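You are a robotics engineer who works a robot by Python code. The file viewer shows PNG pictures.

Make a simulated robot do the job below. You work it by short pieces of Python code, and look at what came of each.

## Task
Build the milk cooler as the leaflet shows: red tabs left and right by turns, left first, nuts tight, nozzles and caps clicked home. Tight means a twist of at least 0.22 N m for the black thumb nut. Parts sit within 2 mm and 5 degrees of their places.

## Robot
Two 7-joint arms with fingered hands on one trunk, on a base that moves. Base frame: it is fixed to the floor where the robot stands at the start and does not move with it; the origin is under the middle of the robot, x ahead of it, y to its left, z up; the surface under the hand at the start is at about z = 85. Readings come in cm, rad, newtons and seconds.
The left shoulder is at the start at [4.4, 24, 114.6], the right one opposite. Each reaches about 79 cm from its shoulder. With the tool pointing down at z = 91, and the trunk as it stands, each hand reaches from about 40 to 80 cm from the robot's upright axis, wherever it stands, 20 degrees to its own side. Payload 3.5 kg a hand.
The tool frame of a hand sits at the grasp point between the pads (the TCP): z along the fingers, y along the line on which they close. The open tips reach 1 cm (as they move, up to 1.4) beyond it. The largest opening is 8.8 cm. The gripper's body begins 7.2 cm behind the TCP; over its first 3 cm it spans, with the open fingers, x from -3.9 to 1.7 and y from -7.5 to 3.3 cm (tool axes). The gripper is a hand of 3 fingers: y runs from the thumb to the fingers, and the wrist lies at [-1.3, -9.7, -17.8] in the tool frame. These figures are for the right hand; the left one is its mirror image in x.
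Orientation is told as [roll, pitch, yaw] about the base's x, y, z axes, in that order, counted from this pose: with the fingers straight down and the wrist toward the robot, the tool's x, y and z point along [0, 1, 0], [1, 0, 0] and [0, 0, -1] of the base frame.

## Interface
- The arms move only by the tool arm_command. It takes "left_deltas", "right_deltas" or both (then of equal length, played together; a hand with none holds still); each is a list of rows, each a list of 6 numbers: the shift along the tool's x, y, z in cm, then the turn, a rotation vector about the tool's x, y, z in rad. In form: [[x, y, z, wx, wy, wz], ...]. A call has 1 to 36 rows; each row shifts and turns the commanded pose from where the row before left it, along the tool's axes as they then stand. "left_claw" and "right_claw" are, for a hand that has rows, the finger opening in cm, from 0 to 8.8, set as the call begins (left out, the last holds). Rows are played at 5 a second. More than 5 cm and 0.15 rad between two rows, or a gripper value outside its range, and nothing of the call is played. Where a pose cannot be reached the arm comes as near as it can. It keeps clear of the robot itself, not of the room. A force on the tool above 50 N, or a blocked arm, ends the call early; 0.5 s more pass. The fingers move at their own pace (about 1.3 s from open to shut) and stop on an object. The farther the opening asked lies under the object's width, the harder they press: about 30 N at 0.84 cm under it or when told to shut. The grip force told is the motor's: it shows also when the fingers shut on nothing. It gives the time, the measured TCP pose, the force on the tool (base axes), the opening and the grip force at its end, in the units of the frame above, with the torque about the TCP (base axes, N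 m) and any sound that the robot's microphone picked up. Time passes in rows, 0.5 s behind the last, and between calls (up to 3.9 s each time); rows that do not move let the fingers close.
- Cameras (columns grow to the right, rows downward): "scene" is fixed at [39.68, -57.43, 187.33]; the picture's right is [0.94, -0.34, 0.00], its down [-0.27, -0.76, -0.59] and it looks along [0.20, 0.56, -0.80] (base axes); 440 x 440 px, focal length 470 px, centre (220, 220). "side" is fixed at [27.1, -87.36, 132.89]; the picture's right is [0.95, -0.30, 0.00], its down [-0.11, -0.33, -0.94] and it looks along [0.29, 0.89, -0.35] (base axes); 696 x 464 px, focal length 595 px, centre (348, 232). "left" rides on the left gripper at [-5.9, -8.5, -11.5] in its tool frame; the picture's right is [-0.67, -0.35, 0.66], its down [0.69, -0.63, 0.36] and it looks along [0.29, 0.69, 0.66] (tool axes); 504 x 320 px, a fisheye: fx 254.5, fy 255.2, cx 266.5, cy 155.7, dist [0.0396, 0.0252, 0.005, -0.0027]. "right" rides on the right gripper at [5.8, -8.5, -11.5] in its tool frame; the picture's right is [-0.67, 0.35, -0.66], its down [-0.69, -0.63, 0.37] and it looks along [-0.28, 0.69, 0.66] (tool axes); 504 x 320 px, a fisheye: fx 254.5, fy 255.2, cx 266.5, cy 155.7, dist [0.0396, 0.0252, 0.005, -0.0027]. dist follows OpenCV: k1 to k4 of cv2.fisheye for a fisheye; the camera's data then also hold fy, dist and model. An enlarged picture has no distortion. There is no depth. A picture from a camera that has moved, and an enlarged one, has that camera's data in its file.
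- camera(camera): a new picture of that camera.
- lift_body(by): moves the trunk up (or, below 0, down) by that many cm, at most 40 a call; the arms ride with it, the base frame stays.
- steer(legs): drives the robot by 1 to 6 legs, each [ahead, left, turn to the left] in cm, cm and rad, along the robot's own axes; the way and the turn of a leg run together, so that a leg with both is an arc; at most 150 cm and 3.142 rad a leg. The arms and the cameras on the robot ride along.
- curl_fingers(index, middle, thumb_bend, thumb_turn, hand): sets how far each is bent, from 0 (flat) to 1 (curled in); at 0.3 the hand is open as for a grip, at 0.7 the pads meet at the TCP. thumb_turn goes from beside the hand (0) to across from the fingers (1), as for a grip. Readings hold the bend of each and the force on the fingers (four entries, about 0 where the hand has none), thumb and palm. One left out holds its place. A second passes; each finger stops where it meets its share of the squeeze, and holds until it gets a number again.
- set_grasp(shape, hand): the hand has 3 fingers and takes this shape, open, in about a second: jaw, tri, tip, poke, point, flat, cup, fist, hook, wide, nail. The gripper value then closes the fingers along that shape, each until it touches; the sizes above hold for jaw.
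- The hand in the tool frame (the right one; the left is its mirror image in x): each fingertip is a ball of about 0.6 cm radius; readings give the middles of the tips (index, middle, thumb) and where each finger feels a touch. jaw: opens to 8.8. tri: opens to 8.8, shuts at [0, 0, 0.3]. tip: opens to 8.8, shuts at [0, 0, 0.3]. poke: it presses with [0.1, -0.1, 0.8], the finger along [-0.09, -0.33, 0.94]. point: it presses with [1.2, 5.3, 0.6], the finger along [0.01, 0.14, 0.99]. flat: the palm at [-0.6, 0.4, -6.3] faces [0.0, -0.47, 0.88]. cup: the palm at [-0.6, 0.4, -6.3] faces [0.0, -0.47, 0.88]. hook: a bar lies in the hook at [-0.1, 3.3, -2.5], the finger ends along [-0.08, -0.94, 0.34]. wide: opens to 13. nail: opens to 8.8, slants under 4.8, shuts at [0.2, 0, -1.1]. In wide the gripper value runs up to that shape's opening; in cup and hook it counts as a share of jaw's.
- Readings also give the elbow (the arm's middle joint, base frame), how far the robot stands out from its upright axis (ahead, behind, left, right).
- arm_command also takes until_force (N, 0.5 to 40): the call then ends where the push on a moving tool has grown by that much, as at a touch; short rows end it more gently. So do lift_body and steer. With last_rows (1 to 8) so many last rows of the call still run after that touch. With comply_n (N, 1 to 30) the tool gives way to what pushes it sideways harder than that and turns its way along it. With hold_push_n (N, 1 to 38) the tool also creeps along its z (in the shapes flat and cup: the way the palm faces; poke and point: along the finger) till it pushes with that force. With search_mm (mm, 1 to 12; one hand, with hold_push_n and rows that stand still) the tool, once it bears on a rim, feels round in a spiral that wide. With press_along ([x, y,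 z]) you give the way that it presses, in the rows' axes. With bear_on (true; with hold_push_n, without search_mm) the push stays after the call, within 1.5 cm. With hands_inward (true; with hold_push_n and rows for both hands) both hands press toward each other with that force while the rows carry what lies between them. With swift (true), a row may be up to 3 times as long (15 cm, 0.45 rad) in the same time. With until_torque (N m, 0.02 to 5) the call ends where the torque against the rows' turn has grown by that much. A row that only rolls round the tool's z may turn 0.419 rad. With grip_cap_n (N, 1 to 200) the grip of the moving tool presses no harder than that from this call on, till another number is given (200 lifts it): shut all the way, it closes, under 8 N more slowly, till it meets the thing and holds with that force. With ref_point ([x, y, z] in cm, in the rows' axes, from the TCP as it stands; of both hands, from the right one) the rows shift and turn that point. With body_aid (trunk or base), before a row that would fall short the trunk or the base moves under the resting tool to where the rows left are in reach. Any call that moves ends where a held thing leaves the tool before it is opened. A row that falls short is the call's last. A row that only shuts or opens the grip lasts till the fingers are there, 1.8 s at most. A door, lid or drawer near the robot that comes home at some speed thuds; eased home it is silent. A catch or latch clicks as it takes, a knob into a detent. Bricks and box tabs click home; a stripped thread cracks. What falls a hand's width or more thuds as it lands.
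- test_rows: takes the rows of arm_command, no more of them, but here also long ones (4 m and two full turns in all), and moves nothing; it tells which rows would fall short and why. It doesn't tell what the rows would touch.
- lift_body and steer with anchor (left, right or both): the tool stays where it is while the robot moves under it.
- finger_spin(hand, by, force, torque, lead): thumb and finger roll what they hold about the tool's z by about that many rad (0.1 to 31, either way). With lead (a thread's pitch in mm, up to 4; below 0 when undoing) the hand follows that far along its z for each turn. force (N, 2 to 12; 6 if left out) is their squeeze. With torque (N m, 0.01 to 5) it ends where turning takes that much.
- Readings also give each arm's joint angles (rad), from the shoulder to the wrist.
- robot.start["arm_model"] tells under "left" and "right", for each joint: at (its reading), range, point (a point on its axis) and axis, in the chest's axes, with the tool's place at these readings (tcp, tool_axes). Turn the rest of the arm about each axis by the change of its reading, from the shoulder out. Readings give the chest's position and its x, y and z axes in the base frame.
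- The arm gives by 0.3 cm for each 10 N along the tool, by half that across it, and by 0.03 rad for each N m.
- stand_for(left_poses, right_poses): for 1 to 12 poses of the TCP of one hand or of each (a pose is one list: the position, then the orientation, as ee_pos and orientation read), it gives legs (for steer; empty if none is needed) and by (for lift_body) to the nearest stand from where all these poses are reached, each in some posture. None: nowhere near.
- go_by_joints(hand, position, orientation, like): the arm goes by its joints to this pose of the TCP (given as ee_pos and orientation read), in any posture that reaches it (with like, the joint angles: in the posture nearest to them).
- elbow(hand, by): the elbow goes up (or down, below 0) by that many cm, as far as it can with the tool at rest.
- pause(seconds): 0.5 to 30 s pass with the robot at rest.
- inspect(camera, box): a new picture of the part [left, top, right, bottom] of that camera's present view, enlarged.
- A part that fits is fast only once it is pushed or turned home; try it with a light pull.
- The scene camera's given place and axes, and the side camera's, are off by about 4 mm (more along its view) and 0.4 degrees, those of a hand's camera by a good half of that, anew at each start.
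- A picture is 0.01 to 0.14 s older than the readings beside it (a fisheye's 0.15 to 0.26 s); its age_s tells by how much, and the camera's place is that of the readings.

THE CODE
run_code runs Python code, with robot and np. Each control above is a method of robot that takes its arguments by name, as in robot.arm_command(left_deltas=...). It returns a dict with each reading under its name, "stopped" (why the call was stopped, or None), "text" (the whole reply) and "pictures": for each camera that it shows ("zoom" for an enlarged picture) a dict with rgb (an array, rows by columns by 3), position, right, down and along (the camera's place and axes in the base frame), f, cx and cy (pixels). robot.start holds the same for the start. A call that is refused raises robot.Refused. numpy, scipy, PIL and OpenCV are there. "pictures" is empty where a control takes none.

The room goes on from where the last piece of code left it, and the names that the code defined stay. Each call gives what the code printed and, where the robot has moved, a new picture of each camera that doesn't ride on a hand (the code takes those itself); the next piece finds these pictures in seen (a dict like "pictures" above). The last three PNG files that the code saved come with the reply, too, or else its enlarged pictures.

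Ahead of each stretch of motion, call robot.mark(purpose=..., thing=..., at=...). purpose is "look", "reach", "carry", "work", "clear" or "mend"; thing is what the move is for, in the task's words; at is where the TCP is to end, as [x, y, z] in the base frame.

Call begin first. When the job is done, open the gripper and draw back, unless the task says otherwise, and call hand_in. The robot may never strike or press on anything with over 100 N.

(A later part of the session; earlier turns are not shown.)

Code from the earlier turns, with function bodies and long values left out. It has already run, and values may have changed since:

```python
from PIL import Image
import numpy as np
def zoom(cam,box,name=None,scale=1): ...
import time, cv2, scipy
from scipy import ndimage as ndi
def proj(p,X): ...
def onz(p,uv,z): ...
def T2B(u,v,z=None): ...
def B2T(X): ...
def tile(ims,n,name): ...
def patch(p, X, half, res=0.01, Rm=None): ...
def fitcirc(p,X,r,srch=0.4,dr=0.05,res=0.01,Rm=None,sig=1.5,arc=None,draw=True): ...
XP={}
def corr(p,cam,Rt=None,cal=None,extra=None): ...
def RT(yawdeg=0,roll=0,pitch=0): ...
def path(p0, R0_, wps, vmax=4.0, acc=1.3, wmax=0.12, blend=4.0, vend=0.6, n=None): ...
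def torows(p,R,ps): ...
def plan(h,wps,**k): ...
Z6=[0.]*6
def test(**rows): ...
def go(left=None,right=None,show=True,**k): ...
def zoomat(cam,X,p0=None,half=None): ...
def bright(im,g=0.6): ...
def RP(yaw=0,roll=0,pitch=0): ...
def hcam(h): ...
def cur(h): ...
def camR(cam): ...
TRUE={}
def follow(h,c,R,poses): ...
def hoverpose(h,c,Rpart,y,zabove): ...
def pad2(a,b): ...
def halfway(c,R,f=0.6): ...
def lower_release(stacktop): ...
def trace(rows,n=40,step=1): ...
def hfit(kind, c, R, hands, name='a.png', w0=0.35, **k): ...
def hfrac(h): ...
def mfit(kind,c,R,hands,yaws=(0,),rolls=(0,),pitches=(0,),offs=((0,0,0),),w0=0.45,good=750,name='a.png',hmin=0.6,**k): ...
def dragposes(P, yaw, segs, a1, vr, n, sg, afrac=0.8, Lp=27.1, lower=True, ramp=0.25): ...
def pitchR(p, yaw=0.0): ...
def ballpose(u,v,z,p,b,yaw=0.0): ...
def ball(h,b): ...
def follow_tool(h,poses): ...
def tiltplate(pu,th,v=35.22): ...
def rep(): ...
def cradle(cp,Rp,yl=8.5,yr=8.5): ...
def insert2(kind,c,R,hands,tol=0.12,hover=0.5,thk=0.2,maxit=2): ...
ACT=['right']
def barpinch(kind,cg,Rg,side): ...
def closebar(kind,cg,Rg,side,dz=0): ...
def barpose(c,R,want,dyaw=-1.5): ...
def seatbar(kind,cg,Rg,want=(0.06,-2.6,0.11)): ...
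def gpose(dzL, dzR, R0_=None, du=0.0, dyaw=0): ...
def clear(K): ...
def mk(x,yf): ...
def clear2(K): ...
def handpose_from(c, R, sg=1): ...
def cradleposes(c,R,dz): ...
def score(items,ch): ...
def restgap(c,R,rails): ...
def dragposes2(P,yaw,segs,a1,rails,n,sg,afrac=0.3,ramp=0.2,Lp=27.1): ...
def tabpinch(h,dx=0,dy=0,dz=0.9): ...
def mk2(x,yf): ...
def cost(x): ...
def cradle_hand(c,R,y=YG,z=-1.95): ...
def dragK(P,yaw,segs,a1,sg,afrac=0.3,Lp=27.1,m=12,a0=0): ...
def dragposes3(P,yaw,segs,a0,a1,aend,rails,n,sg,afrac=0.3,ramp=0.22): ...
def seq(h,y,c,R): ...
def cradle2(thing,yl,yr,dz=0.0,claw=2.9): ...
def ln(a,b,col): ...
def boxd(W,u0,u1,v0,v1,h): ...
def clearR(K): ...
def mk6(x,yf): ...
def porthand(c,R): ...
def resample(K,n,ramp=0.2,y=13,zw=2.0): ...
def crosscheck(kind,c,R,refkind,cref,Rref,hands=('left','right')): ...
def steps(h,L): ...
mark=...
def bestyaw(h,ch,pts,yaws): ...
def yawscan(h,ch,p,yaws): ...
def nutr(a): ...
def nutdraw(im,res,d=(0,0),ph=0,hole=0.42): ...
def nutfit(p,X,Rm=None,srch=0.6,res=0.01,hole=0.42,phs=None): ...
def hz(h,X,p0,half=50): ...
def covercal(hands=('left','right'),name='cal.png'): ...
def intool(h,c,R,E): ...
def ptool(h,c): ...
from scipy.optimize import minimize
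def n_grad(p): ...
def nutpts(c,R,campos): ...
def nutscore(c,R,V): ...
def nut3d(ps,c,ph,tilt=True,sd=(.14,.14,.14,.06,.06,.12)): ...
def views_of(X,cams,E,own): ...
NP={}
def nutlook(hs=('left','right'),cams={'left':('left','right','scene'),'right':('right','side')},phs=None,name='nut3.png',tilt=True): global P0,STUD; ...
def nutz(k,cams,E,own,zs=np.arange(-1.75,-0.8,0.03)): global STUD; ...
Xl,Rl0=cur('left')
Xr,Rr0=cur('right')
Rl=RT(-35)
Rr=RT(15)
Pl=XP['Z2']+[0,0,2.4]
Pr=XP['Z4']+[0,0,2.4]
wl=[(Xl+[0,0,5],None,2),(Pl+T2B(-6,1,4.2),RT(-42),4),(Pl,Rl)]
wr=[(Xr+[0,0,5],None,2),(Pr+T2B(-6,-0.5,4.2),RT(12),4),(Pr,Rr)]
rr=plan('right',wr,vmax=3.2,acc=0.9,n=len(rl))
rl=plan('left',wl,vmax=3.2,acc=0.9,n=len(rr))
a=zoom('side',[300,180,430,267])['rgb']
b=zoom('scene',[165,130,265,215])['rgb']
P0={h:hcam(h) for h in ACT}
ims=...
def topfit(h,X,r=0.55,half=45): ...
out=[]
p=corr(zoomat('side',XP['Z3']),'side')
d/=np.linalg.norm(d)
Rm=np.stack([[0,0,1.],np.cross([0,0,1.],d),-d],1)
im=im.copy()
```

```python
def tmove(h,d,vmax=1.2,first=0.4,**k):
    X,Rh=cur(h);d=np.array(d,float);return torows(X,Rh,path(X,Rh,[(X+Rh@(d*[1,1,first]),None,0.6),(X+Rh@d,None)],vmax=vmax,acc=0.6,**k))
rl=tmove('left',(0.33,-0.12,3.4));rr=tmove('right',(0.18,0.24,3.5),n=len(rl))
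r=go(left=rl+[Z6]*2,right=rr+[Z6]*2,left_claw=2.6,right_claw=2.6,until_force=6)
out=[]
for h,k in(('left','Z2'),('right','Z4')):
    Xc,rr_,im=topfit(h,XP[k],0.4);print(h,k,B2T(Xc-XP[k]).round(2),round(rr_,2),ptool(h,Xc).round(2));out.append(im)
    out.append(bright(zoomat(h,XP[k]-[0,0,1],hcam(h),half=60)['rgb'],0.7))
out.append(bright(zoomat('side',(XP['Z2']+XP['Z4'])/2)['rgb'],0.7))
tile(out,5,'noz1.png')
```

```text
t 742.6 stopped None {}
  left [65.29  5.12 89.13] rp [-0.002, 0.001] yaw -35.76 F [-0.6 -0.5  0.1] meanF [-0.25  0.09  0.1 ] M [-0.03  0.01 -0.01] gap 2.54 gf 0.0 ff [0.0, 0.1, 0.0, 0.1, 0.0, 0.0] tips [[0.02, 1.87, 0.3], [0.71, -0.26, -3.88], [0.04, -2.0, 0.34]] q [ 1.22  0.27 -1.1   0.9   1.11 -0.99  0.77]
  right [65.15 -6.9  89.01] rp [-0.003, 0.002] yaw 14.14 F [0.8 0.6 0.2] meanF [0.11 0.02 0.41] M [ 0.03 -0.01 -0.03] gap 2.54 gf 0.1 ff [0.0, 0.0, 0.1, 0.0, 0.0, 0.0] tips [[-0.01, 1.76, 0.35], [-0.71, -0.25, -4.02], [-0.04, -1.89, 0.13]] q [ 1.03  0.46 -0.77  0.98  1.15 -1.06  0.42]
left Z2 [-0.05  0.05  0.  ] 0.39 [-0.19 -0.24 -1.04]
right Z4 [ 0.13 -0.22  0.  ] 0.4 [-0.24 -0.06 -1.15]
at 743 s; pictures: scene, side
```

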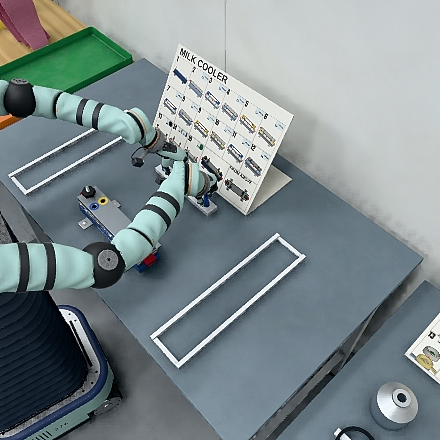

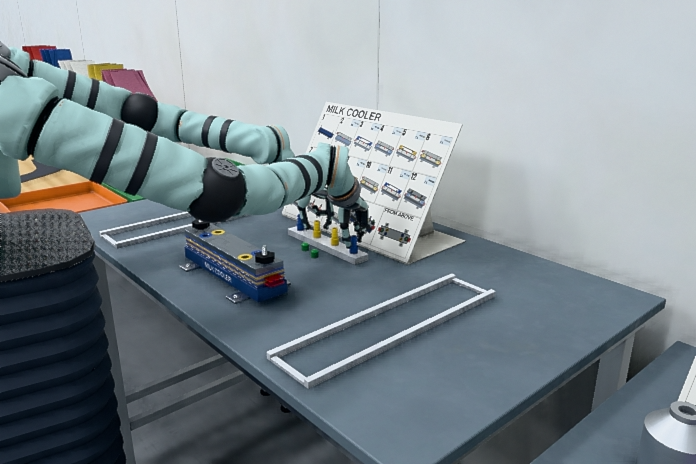

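View /workdir/runs/start0/noz1.png

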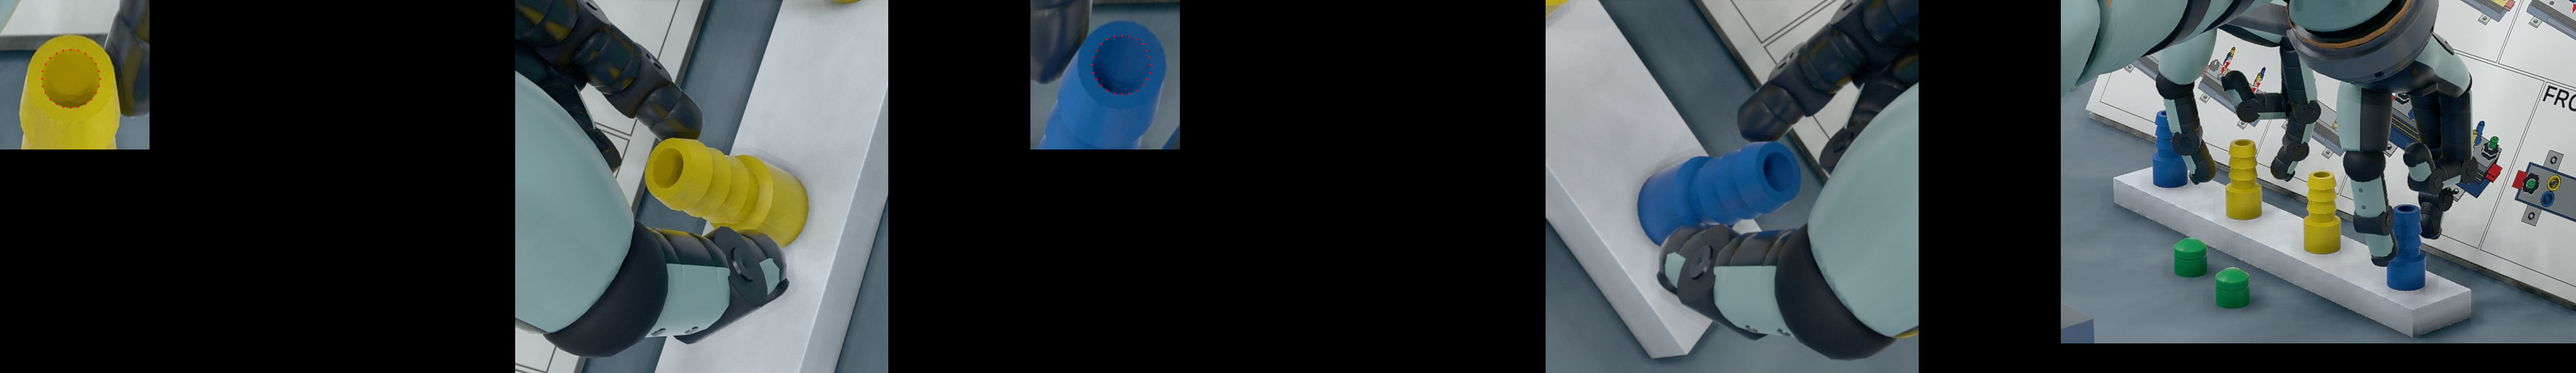

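```python
r=go(left=[[-0.14,-0.08,0.03,0,0,0]]+[Z6]*6,right=[[-0.18,0.03,0,0,0,0]]+[Z6]*6,left_claw=0,right_claw=0,grip_cap_n=16)
out=[]
for h,k in(('left','Z2'),('right','Z4')):
    Xc,rr_,im=topfit(h,XP[k],0.4);print(h,k,B2T(Xc-XP[k]).round(2),round(rr_,2),ptool(h,Xc).round(2))
    out.append(bright(zoomat(h,XP[k]-[0,0,1],hcam(h),half=60)['rgb'],0.7))
out.append(bright(zoomat('side',(XP['Z2']+XP['Z4'])/2,half=28)['rgb'],0.7))
tile(out,3,'noz2.png')
```

```text
t 744.5 stopped None {'left_touch': [[0.09, 0.58, 0.28], None, [0.26, -0.57, 0.2]], 'right_touch': [[0.14, 0.47, 0.39], None, [0.05, -0.67, 0.15]]}
  left [65.11  4.98 89.05] rp [-0.002, 0.001] yaw -35.76 F [ 0.3 -1.9  0.3] meanF [ 0.01 -0.23  0.05] M [-0.    0.02 -0.02] gap 0.8 gf 7.2 ff [7.1, 0.0, 0.1, 0.0, 6.1, 0.1] tips [[-0.02, 0.95, 0.26], [0.76, -0.36, -4.69], [0.36, -1.1, 0.2]] q [ 1.21  0.27 -1.1   0.9   1.11 -0.99  0.78]
  right [65.29 -6.97 88.98] rp [-0.006, 0.0] yaw 14.14 F [-0.2  1.1 -0.2] meanF [ 0.02 -0.04  0.03] M [0.01 0.01 0.02] gap 0.56 gf 16.1 ff [14.8, 0.0, 0.0, 0.1, 14.9, 0.0] tips [[0.07, 0.82, 0.4], [-0.78, -0.3, -4.66], [0.04, -1.09, 0.14]] q [ 1.03  0.46 -0.77  0.97  1.16 -1.05  0.41]
left Z2 [0.23 0.2  0.  ] 0.39 [ 0.31 -0.04 -1.12]
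right Z4 [ 0.12 -0.32  0.  ] 0.39 [-0.24 -0.2  -1.18]
at 744 s; pictures: scene, side
```

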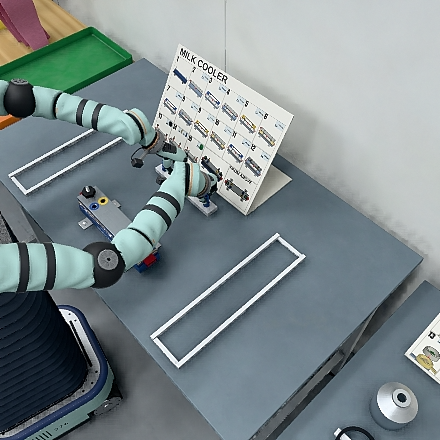

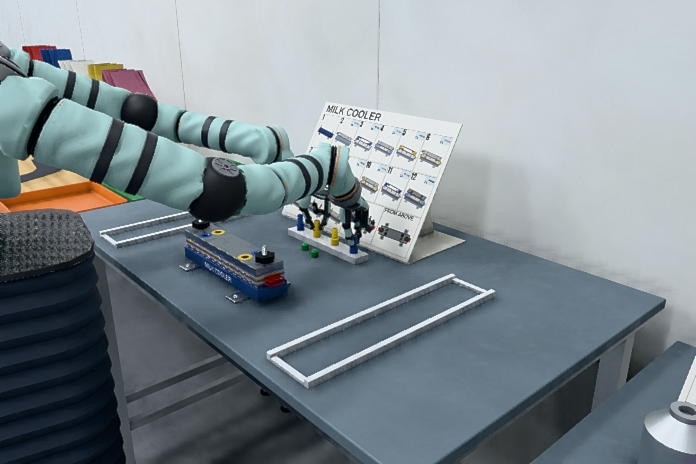

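View /workdir/runs/start0/noz2.png

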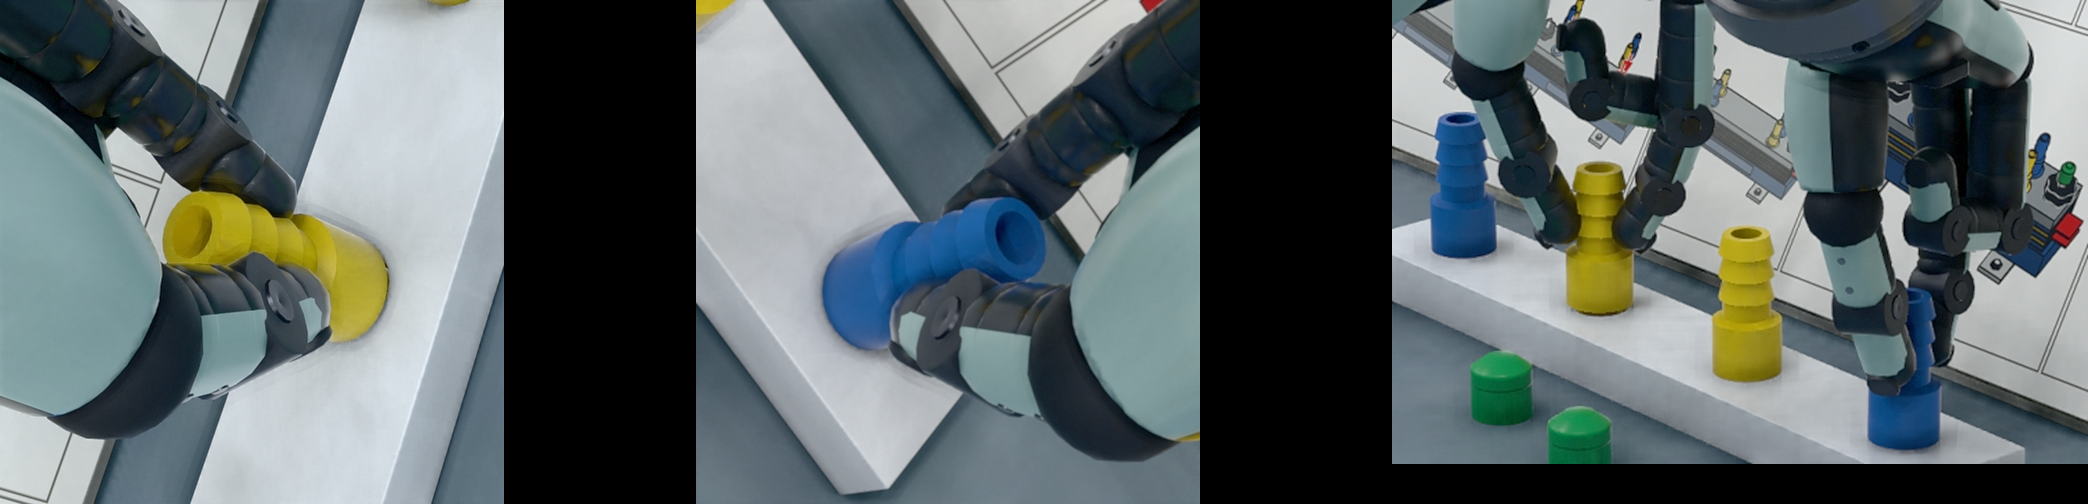

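```python
Xl,_=cur('left');Xr,_=cur('right')
mark('carry','yellow and blue nozzles for the back ports',T2B(43.4,9.3,94.3))
L=[(0,0,0),(0,0,0),(0,0,0.15),(0,0,0.5),(0,0,1.1),(0,0,1.9),(0,0,2.8),(0,0,3.4)]
r=go(left=steps('left',L)+[Z6],right=steps('right',L)+[Z6],until_force=8)
out=[]
for h,k in(('left','Z2'),('right','Z4')):
    out.append(bright(zoomat(h,XP[k]+[0,0,2],hcam(h),half=60)['rgb'],0.7))
out.append(bright(zoomat('side',(XP['Z2']+XP['Z4'])/2+[0,0,1],half=28)['rgb'],0.7))
tile(out,3,'noz1.png')
```

```text
t 746.8 stopped None {'left_touch': [[0.06, 0.51, 0.32], None, [0.66, -0.57, 0.2]], 'right_touch': [[0.08, 0.46, 0.29], None, [0.04, -0.72, 0.2]]}
  left [64.94  5.04 92.46] rp [-0.002, 0.001] yaw -35.76 F [ 0.5 -0.1 -1.2] meanF None M [-0.01 -0.02  0.01] gap 0.63 gf 7.2 ff [6.2, 0.0, 0.0, 0.0, 6.5, 0.0] tips [[-0.05, 0.8, 0.29], [0.74, -0.24, -4.98], [0.59, -0.99, 0.18]] q [ 1.24  0.32 -1.07  1.    1.15 -1.09  0.83]
  right [65.31 -7.11 92.47] rp [-0.006, 0.0] yaw 14.14 F [ 0.3 -0.3 -0.5] meanF None M [-0.01  0.    0.  ] gap 0.59 gf 15.8 ff [16.0, 0.1, 0.0, 0.0, 16.1, 0.1] tips [[0.07, 0.82, 0.4], [-0.69, -0.22, -4.9], [0.04, -1.09, 0.14]] q [ 1.06  0.5  -0.75  1.06  1.19 -1.15  0.48]
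at 747 s; pictures: scene, side
```

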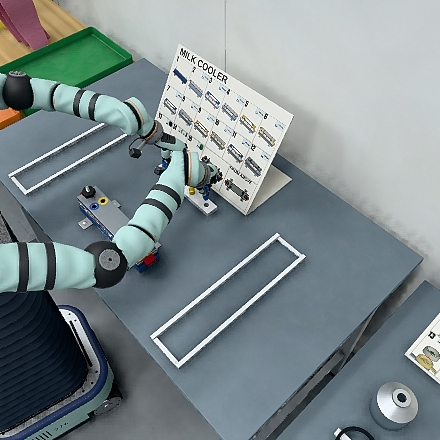

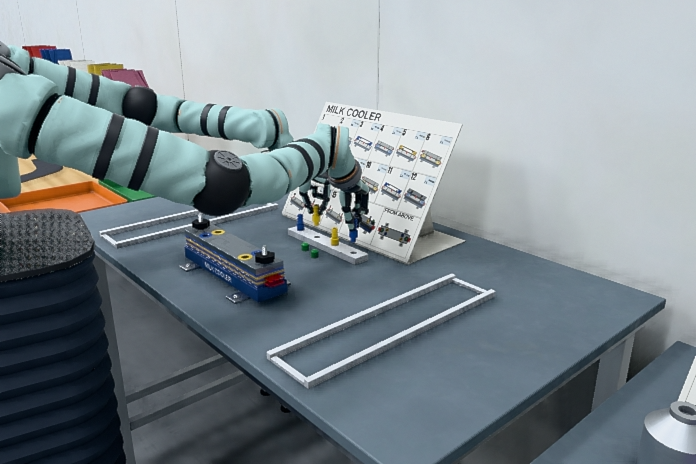

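View /workdir/runs/start0/noz1.png

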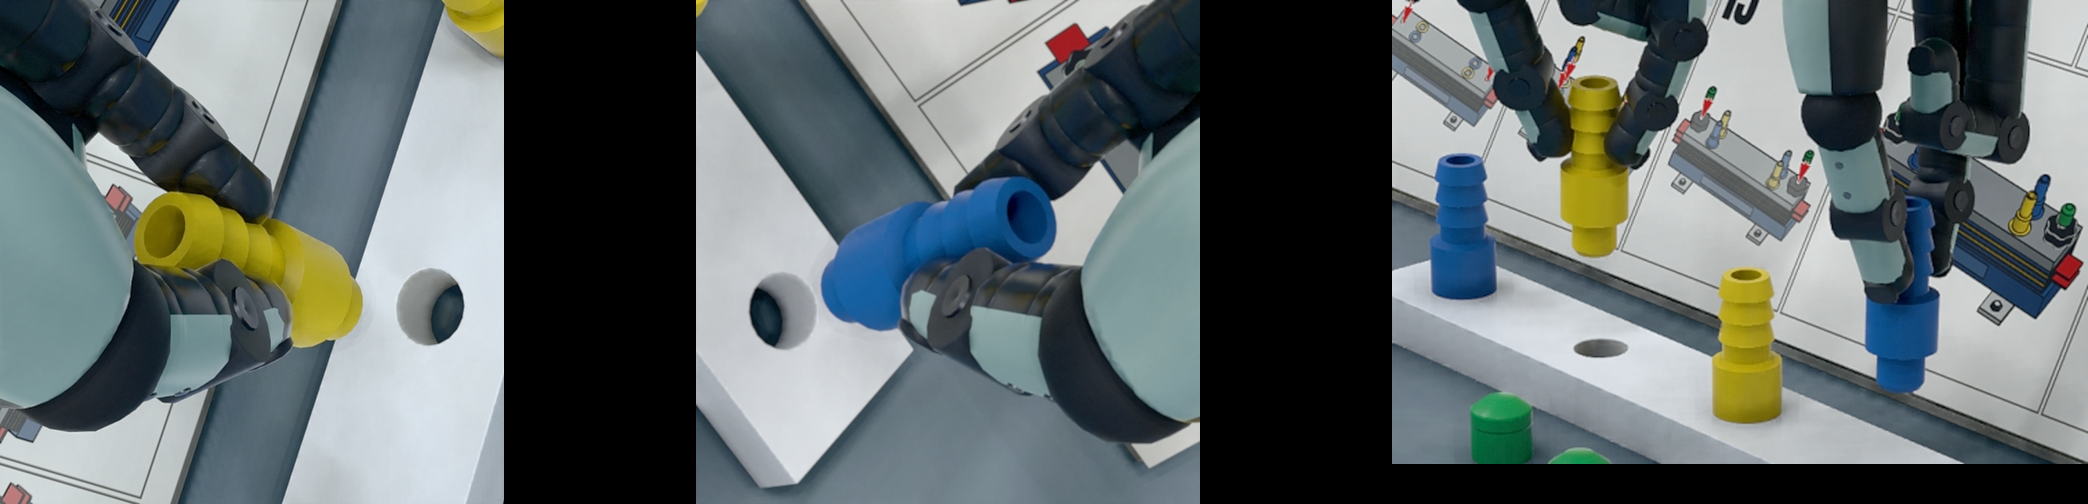

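```python
def c_grad(p):
    f=np.sqrt(p['rgb'].astype(np.float32)+4);return [(ndi.gaussian_filter(f[...,c],1.3,order=(0,1)),ndi.gaussian_filter(f[...,c],1.3,order=(1,0))) for c in range(3)]
SHP={'noz':dict(full=[(0.4,0),(0.6,0)],near=[(0.88,-2.3),(0.88,-3.75),(0.6,-4.75)],side=[(0.88,-2.3,-3.75),(0.6,-4.2,-4.75)]),
     'nozin':dict(full=[(0.4,0),(0.6,0)],near=[(0.88,-2.3),(0.88,-3.75)],side=[(0.88,-2.3,-3.75)])}
def revpts(kind,c,ax,campos):
    S=SHP[kind];d=campos-c;e1=d-ax*(d@ax);e1/=np.linalg.norm(e1);e2=np.cross(ax,e1);P=[];Q=[]
    def cir(r,z,a): return c+z*ax+r*(np.cos(a)[:,None]*e1+np.sin(a)[:,None]*e2)
    for r,z in S['full']: a=np.linspace(0,2*np.pi,24,endpoint=False);P.append(cir(r,z,a));Q.append(cir(r,z,a+0.01))
    for r,z in S['near']: a=np.linspace(-1.5,1.5,20);P.append(cir(r,z,a));Q.append(cir(r,z,a+0.01))
    for r,z0,z1 in S['side']:
        a0=np.arccos(r/(d@e1))
        for s in(1,-1):
            zz=np.linspace(z0,z1,max(4,int(abs(z1-z0)*12)))[:,None];B=c+r*(np.cos(a0)*e1+s*np.sin(a0)*e2);P.append(B+zz*ax);Q.append(B+(zz+0.01)*ax)
    return np.vstack(P),np.vstack(Q)
def revscore(kind,c,ax,V):
    s=0
    for p,G in V:
        P,Q=revpts(kind,c,ax,p['position']);uv=proj(p,P)-0.5;t=proj(p,Q)-0.5-uv;t/=np.linalg.norm(t,axis=1)[:,None];yx=[uv[:,1],uv[:,0]]
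        g=sum((ndi.map_coordinates(gx,yx,order=1)*t[:,1]-ndi.map_coordinates(gy,yx,order=1)*t[:,0])**2 for gx,gy in G)
        s+=(g**0.25).mean()
    return s
def rev3d(kind,ps,c,ax=np.array([0,0,1.]),sd=(.15,.15,.1,.15,.15),L=3.0,n=1200):
    V=[(p,c_grad(p)) for p in ps];best=None
    def unp(x):
        c2=c+x[:3];b=c-L*ax+x[:3]*[0,0,1]+np.r_[x[3:],0];a=c2-b;return c2,a/np.linalg.norm(a)
    f=lambda x:-revscore(kind,*unp(x),V)
    rng=np.random.default_rng(0);X0=rng.normal(size=(n,5))*sd;X0[:,3:]+=X0[:,:2]*0.5;S=np.array([f(x) for x in X0])
    for x in X0[np.argsort(S)[:6]]:
        o=minimize(f,x,method='Nelder-Mead',options=dict(initial_simplex=np.vstack([x,x+0.05*np.eye(5)]),maxiter=400,xatol=2e-3,fatol=1e-4))
        if best is None or o.fun<best.fun: best=o
    c2,a2=unp(best.x);out=[]
    for p in ps:
        im=bright(p['rgb'],0.7).copy()
        for q in proj(p,revpts(kind,c2,a2,p['position'])[0])-0.5: cv2.circle(im,(int(round(q[0])),int(round(q[1]))),1,(255,0,0),-1)
        out.append(cv2.resize(im[:,(im.shape[1]-im.shape[0])//2:][:,:im.shape[0]],(460,460)))
    return c2,a2,out,-best.fun
def views2(X,cams,own,E=None):
    ps=[]
    for cam in cams:
        z_=zoomat(cam,X,P0.get(cam),half=(62 if cam==own else 40) if cam in P0 else 20)
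        if z_ is None: continue
        ps.append(corr(z_,cam,camR(cam),extra=None if E is None else E[cam]) if cam in P0 else corr(z_,cam))
    return ps
P0={h:hcam(h) for h in ACT};out=[];ZI={}
for h,t,cams in(('left',(0.4,-0.1,-1.1),('left','right','side')),('right',(-0.15,-0.2,-1.15),('right','side'))):
    X,Rh=cur(h);c0=X+Rh@np.array(t)
    c2,a2,o,s=rev3d('noz',views2(c0-[0,0,2.2],cams,h),c0,sd=(.18,.18,.1,.25,.25));out+=o
    ZI[h]=(ptool(h,c2),Rh.T@a2);print(h,'top in tool',ZI[h][0].round(2),'axis in tool',ZI[h][1].round(3),'axis',B2T(a2).round(3),round(s,3))
tile(out,3,'noz2.png')
```

```text
left top in tool [ 0.42  0.07 -1.25] axis in tool [-0.067 -0.009 -0.998] axis [-0.045 -0.048  0.998] 2.273
right top in tool [ 0.19 -0.26 -1.25] axis in tool [-0.012  0.035 -0.999] axis [0.036 0.003 0.999] 1.669
at 747 s; pictures: noz2.png
```

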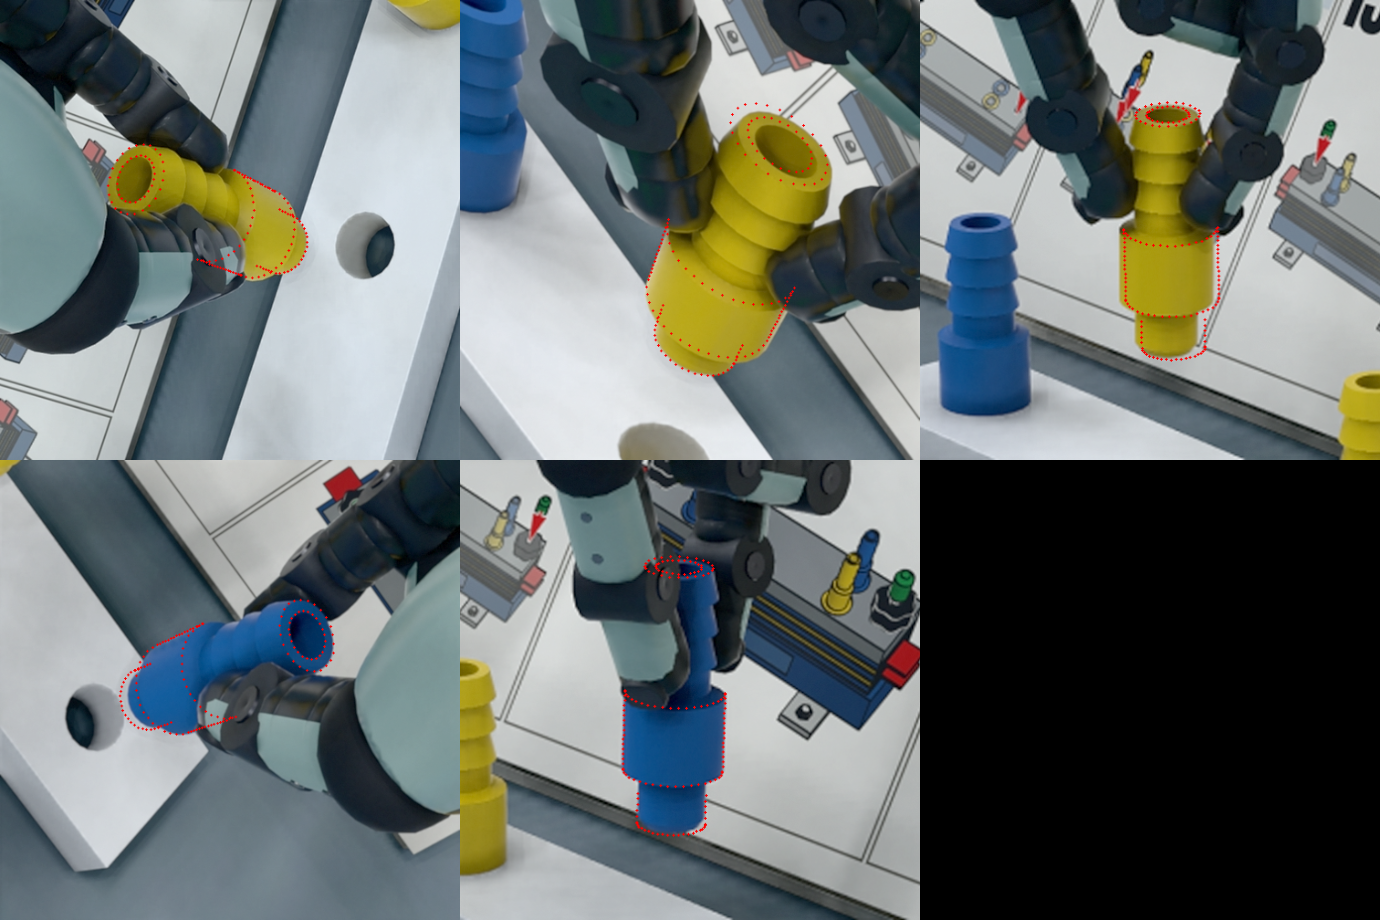

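View /workdir/runs/start0/noz2.png

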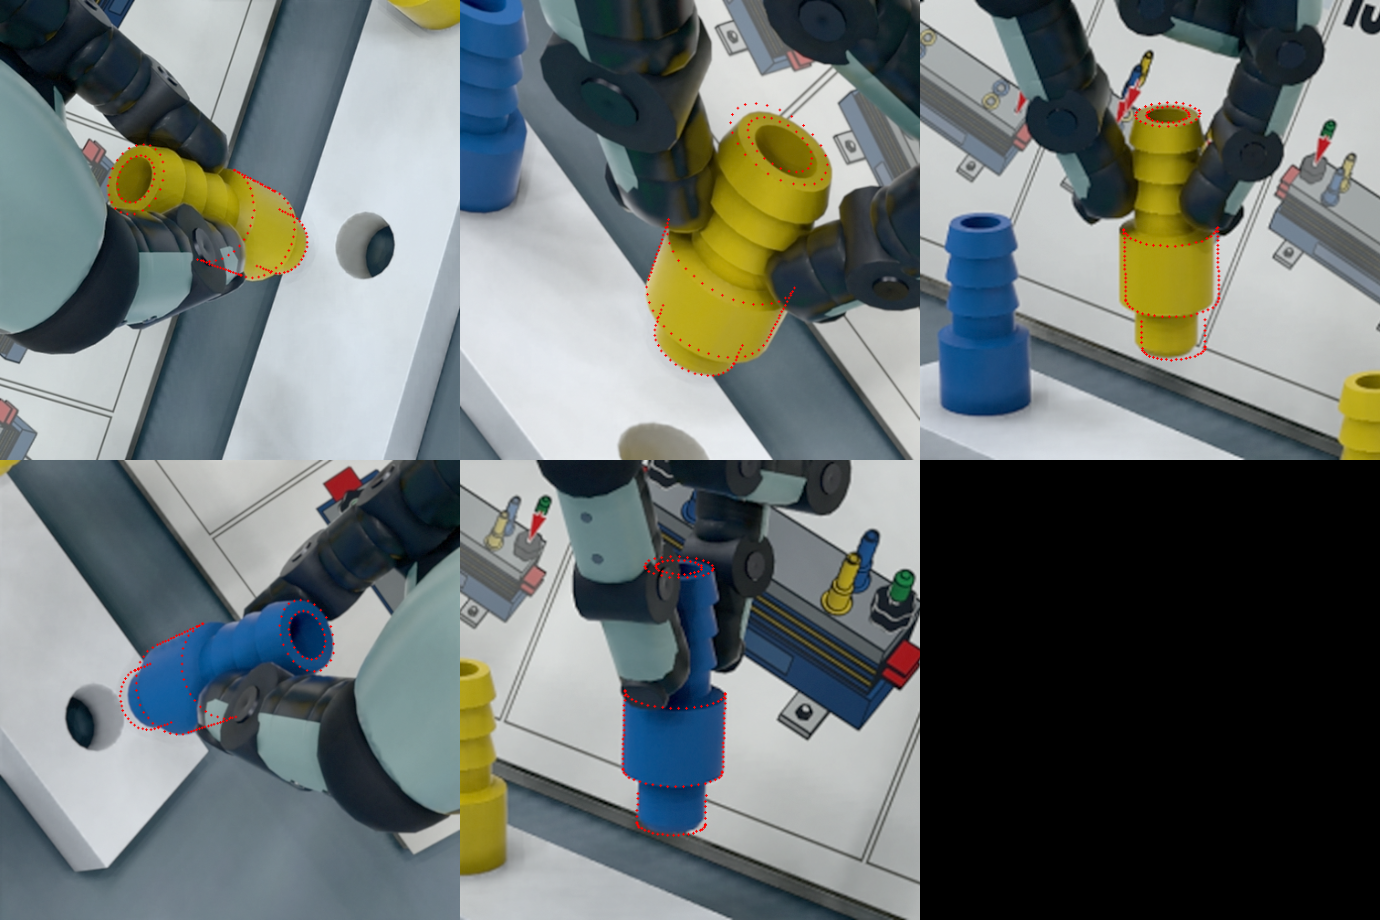

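```python
SHP['noz']=dict(full=[(0.4,0),(0.6,0)],near=[(0.88,-2.3),(0.88,-3.75),(0.56,-4.64)],side=[(0.88,-2.3,-3.75),(0.57,-4.2,-4.6)])
COV=(T2B(42.045,2.15,91.68),RP(-0.22))
PORT={k:COV[0]+COV[1]@np.array([a,b,0]) for k,a,b in(('BL',1.35,7.2),('FL',-1.35,7.2),('BR',1.35,-7.2),('FR',-1.35,-7.2))}
Rl=RT(-50);Rr=RT(35)
Pl=PORT['BL']+[0,0,5.3]-Rl@np.array([0.5,0,-1.2]);Pr=PORT['BR']+[0,0,5.3]-Rr@np.array([0.05,-0.25,-1.2])
Xl,_=cur('left');Xr,_=cur('right')
wl=[(Xl+T2B(-4,0.7,4),RT(-38),3),(Pl+T2B(1.5,-0.3,1.6),Rl,1.5),(Pl,Rl)]
wr=[(Xr+T2B(-4,0.3,4),RT(18),3),(Pr+T2B(1.5,-0.1,1.6),Rr,1.5),(Pr,Rr)]
rl=plan('left',wl,vmax=2.6,acc=0.7);rr=plan('right',wr,vmax=2.6,acc=0.7,n=len(rl));rl=plan('left',wl,vmax=2.6,acc=0.7,n=len(rr))
t=robot.test_rows(left_deltas=rl,right_deltas=rr)['text'];print(t)
if 'every row' in t:
    r=go(left=rl+[Z6]*2,right=rr+[Z6]*2)
def nozlook(job,kind='noz',name='noz1.png',sd=(.18,.18,.1,.25,.25),L=4.7):
    global P0
    c,R,E=covercal(name='cal.png');P0={h:hcam(h) for h in('left','right')};out=[]
    for h,k,cams in job:
        X,Rh=TRUE[h];c0=X+Rh@ZI[h][0]
        c2,a2,o,s=rev3d(kind,views2(c0-[0,0,2.6],cams,h,E),c0,ax=Rh@ZI[h][1],sd=sd);out+=o
        ZI[h]=(Rh.T@(c2-X),Rh.T@a2);NP[h]=(c2,a2)
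        print(h,'top-port',B2T(c2-PORT[k]).round(3),'tip-port',B2T(c2-L*a2-PORT[k]).round(3),'axis',B2T(a2).round(3),'top in tool',ZI[h][0].round(2),round(s,3))
    tile(out,4,name)
nozlook([('left','BL',('left','right','scene','side')),('right','BR',('right','left','scene','side'))])
```

```text
every row is in reach
left fingertips at the last pose, as now bent (base frame): [[36.6, 25.0, 95.5], [36.0, 26.2, 100.7], [35.3, 26.4, 95.6]]
right fingertips at the last pose, as now bent (base frame): [[42.3, 13.5, 95.4], [42.5, 12.2, 100.7], [41.4, 11.8, 95.6]]
t 748.8 stopped stopped in row 8 (left hand): the held thing left the tool; the commanded pose is now the measured one {'right_touch': [[0.09, 0.57, 0.41], None, [0.04, -0.71, 0.23]]}
  left [54.35  7.   96.86] rp [-0.004, -0.003] yaw -42.98 F [-0.4  0.4  0.3] meanF None M [ 0.    0.01 -0.01] gap 0.03 gf 7.5 ff [0.1, 0.1, 0.0, 0.0, 0.0, 0.0] tips [[-0.27, -0.43, -0.04], [0.65, -0.24, -3.96], [0.51, 0.42, -0.09]] q [ 1.18  0.56 -1.1   1.66  1.18 -1.36  1.16]
  right [54.8  -6.13 96.82] rp [-0.001, -0.005] yaw 25.03 F [ 1.   0.  -0.2] meanF None M [0.01 0.01 0.  ] gap 0.59 gf 16.0 ff [16.0, 0.1, 0.0, 0.1, 16.0, 0.1] tips [[0.07, 0.82, 0.4], [-0.69, -0.22, -4.9], [0.06, -1.1, 0.19]] q [ 0.88  0.78 -0.71  1.69  1.35 -1.36  0.62]
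part [42.024  2.165 91.677] rpy [ 0.01 -0.37 -0.33] {'le+1': '28/78', 'le-1': '58/165', 'ri+1': '51/76', 'ri-1': '71/217', 'sc+1': '94/250', 'sc-1': '24/290', 'si+1': '0/250', 'si-1': '133/290'} sd [0.008 0.021 0.018] [0.08 0.15 0.04]
   left in tool [-11.809  -5.76    5.079] tilt [ 0.21 -0.27 42.55] true-read [-0.08 -0.08 -0.1 ] E [ 0.08 -0.1  -0.03]
   right in tool [12.883 -7.733  5.384] tilt [ -0.05  -0.16 -25.28] true-read [-0.35 -0.13  0.28] E [-0.01 -0.01  0.18]
left top-port [11.205 -2.604  6.232] tip-port [12.799 -2.326  1.82 ] axis [-0.339 -0.059  0.939] top in tool [ 0.11  0.39 -1.15] 1.538
right top-port [11.    -1.014  6.555] tip-port [10.788 -1.064  1.86 ] axis [0.045 0.011 0.999] top in tool [ 0.21  0.01 -1.14] 3.419
at 753 s; pictures: scene, side, cal.png, noz1.png
```

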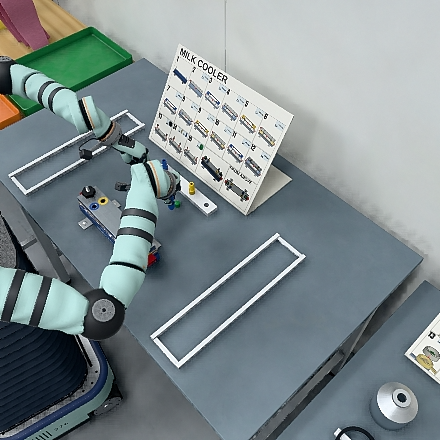

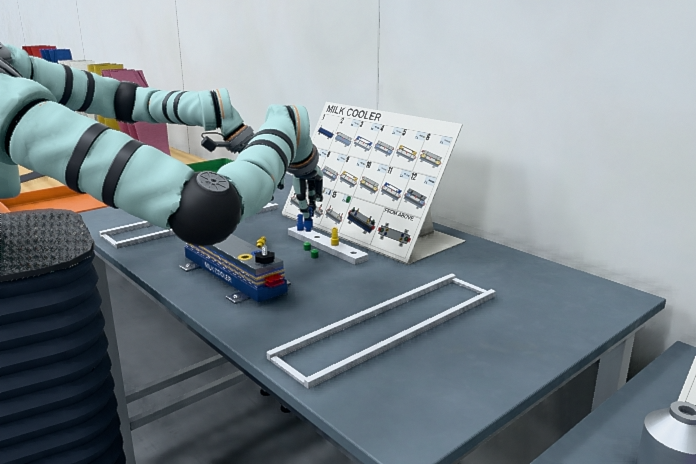

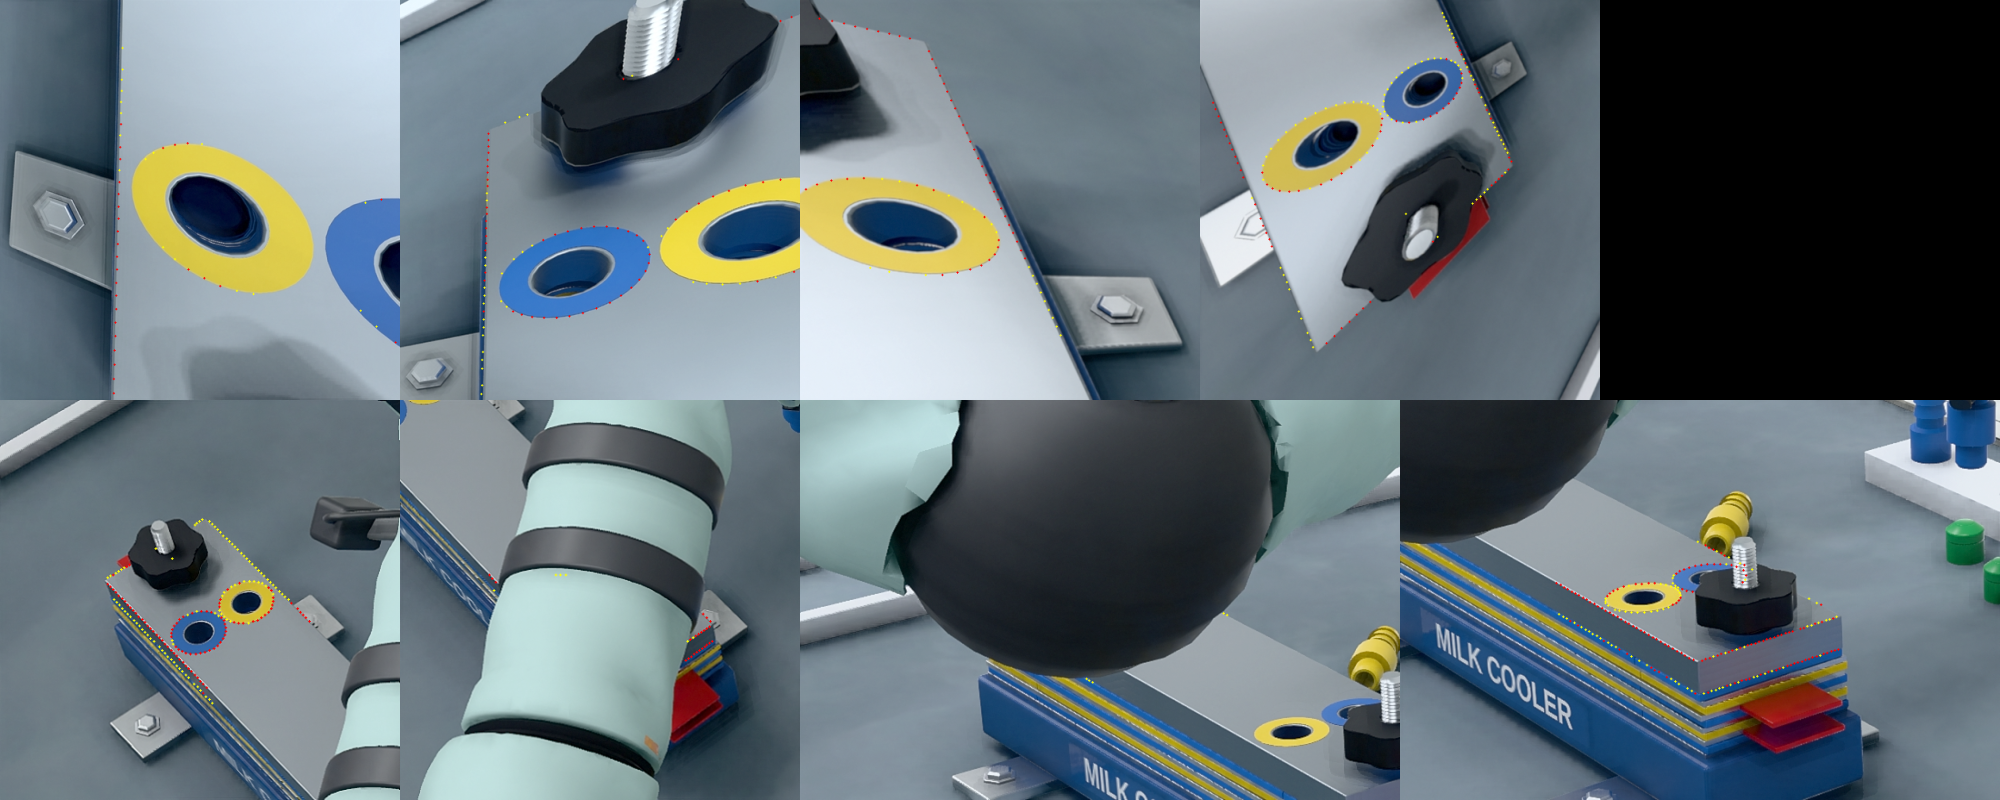

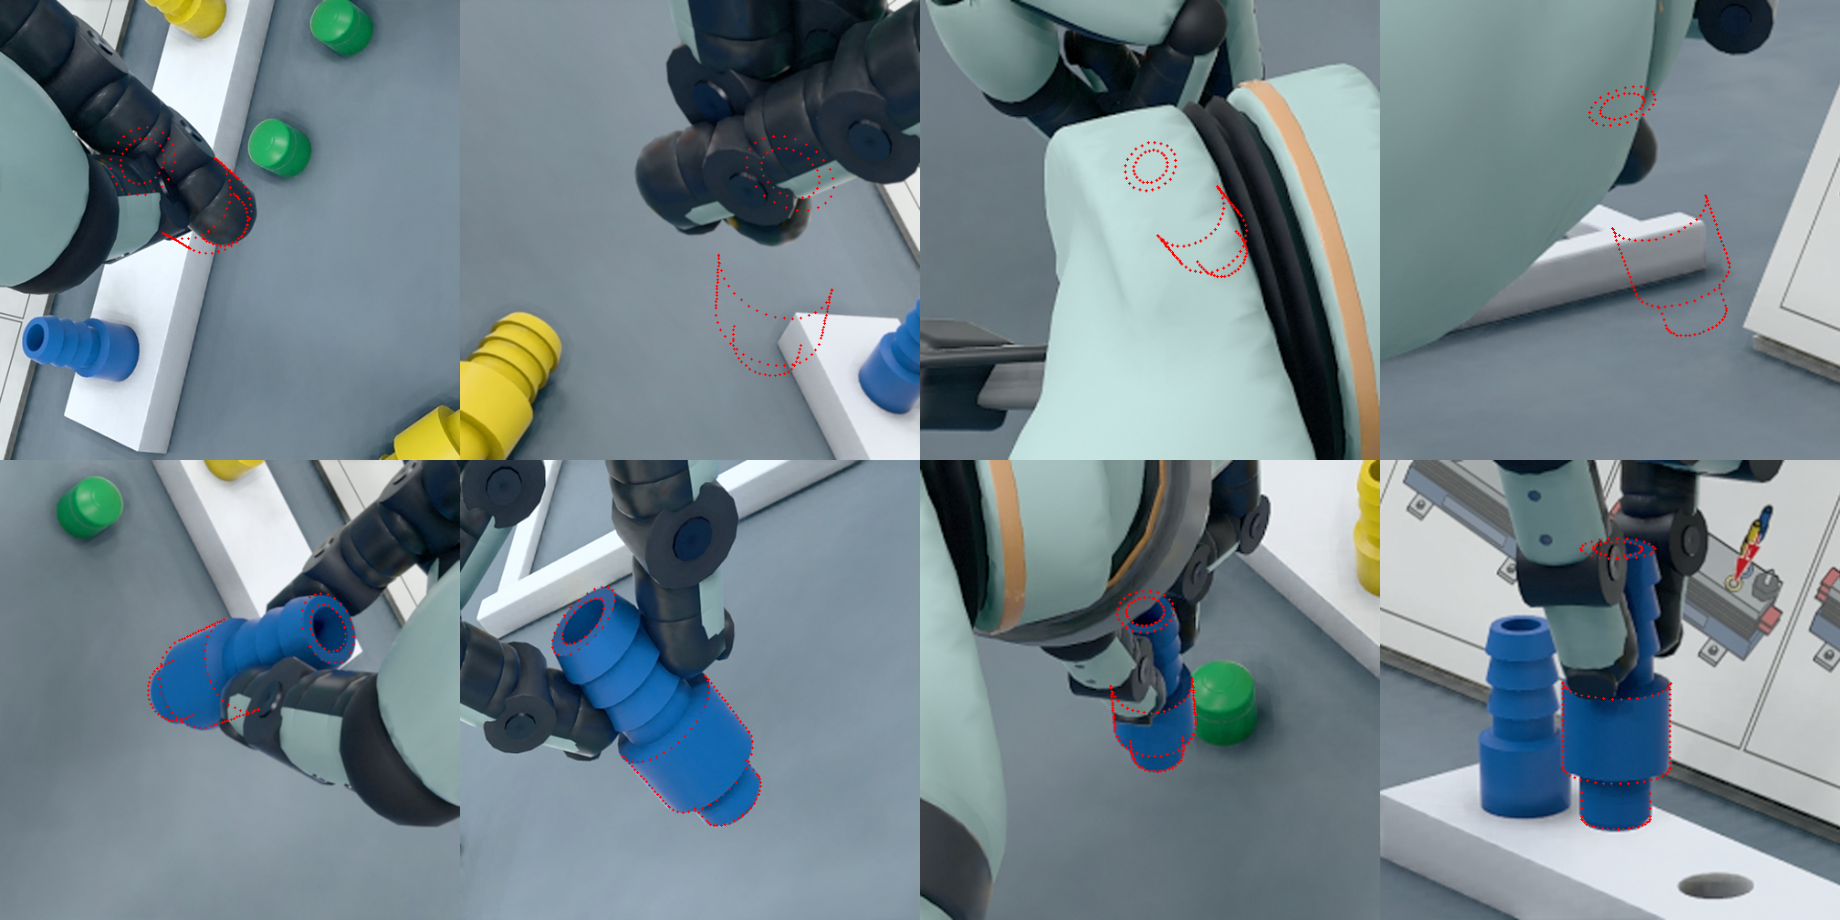

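```python
P0={h:hcam(h) for h in ACT}
Y0=T2B(52,5,86)
ims=[zoomat('left',Y0,P0['left'],half=70)['rgb'],zoomat('right',Y0,P0['right'],half=60)['rgb'],zoomat('side',Y0,half=22)['rgb']]
tile([bright(i,0.7) for i in ims],3,'noz2.png')
tile([P0['left']['rgb'],P0['right']['rgb']],2,'noz3.png')
```

```text
at 753 s; pictures: noz3.png
```

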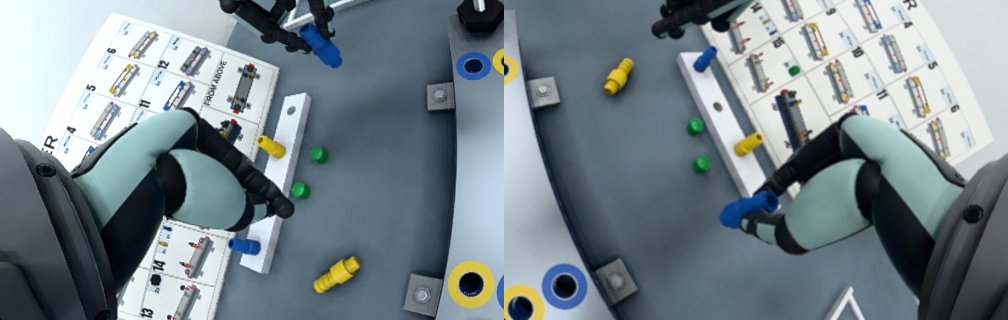

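```python
pl=corr(P0['left'],'left',camR('left'))
Y0=onz(pl,np.array([340.,273.]),85.9);print(B2T(Y0))
out=[]
for cam in('left','right','side'):
    p=views2(Y0,(cam,),None)[0];im,_=patch(p,Y0,3.6,0.012);im=bright(im,0.7).copy()
    for a in range(-3,4):
        cv2.line(im,(0,int(300+a/0.012)),(600,int(300+a/0.012)),(255,0,0),1);cv2.line(im,(int(300+a/0.012),0),(int(300+a/0.012),600),(255,0,0),1)
    out.append(im)
tile(out,3,'noz4.png')
for k in('C1','C2','Z1','Z3'):
    p=views2(XP[k],('left',),None)[0]
    if k[0]=='Z': print(k,B2T(fitcirc(p,XP[k],0.4)[0]-XP[k]).round(2))
```

```text
[54.22340491 11.14203321 85.9       ]
Z1 [-0.   0.2  0. ]
Z3 [-0.01  0.15  0.  ]
at 753 s; pictures: noz4.png
```

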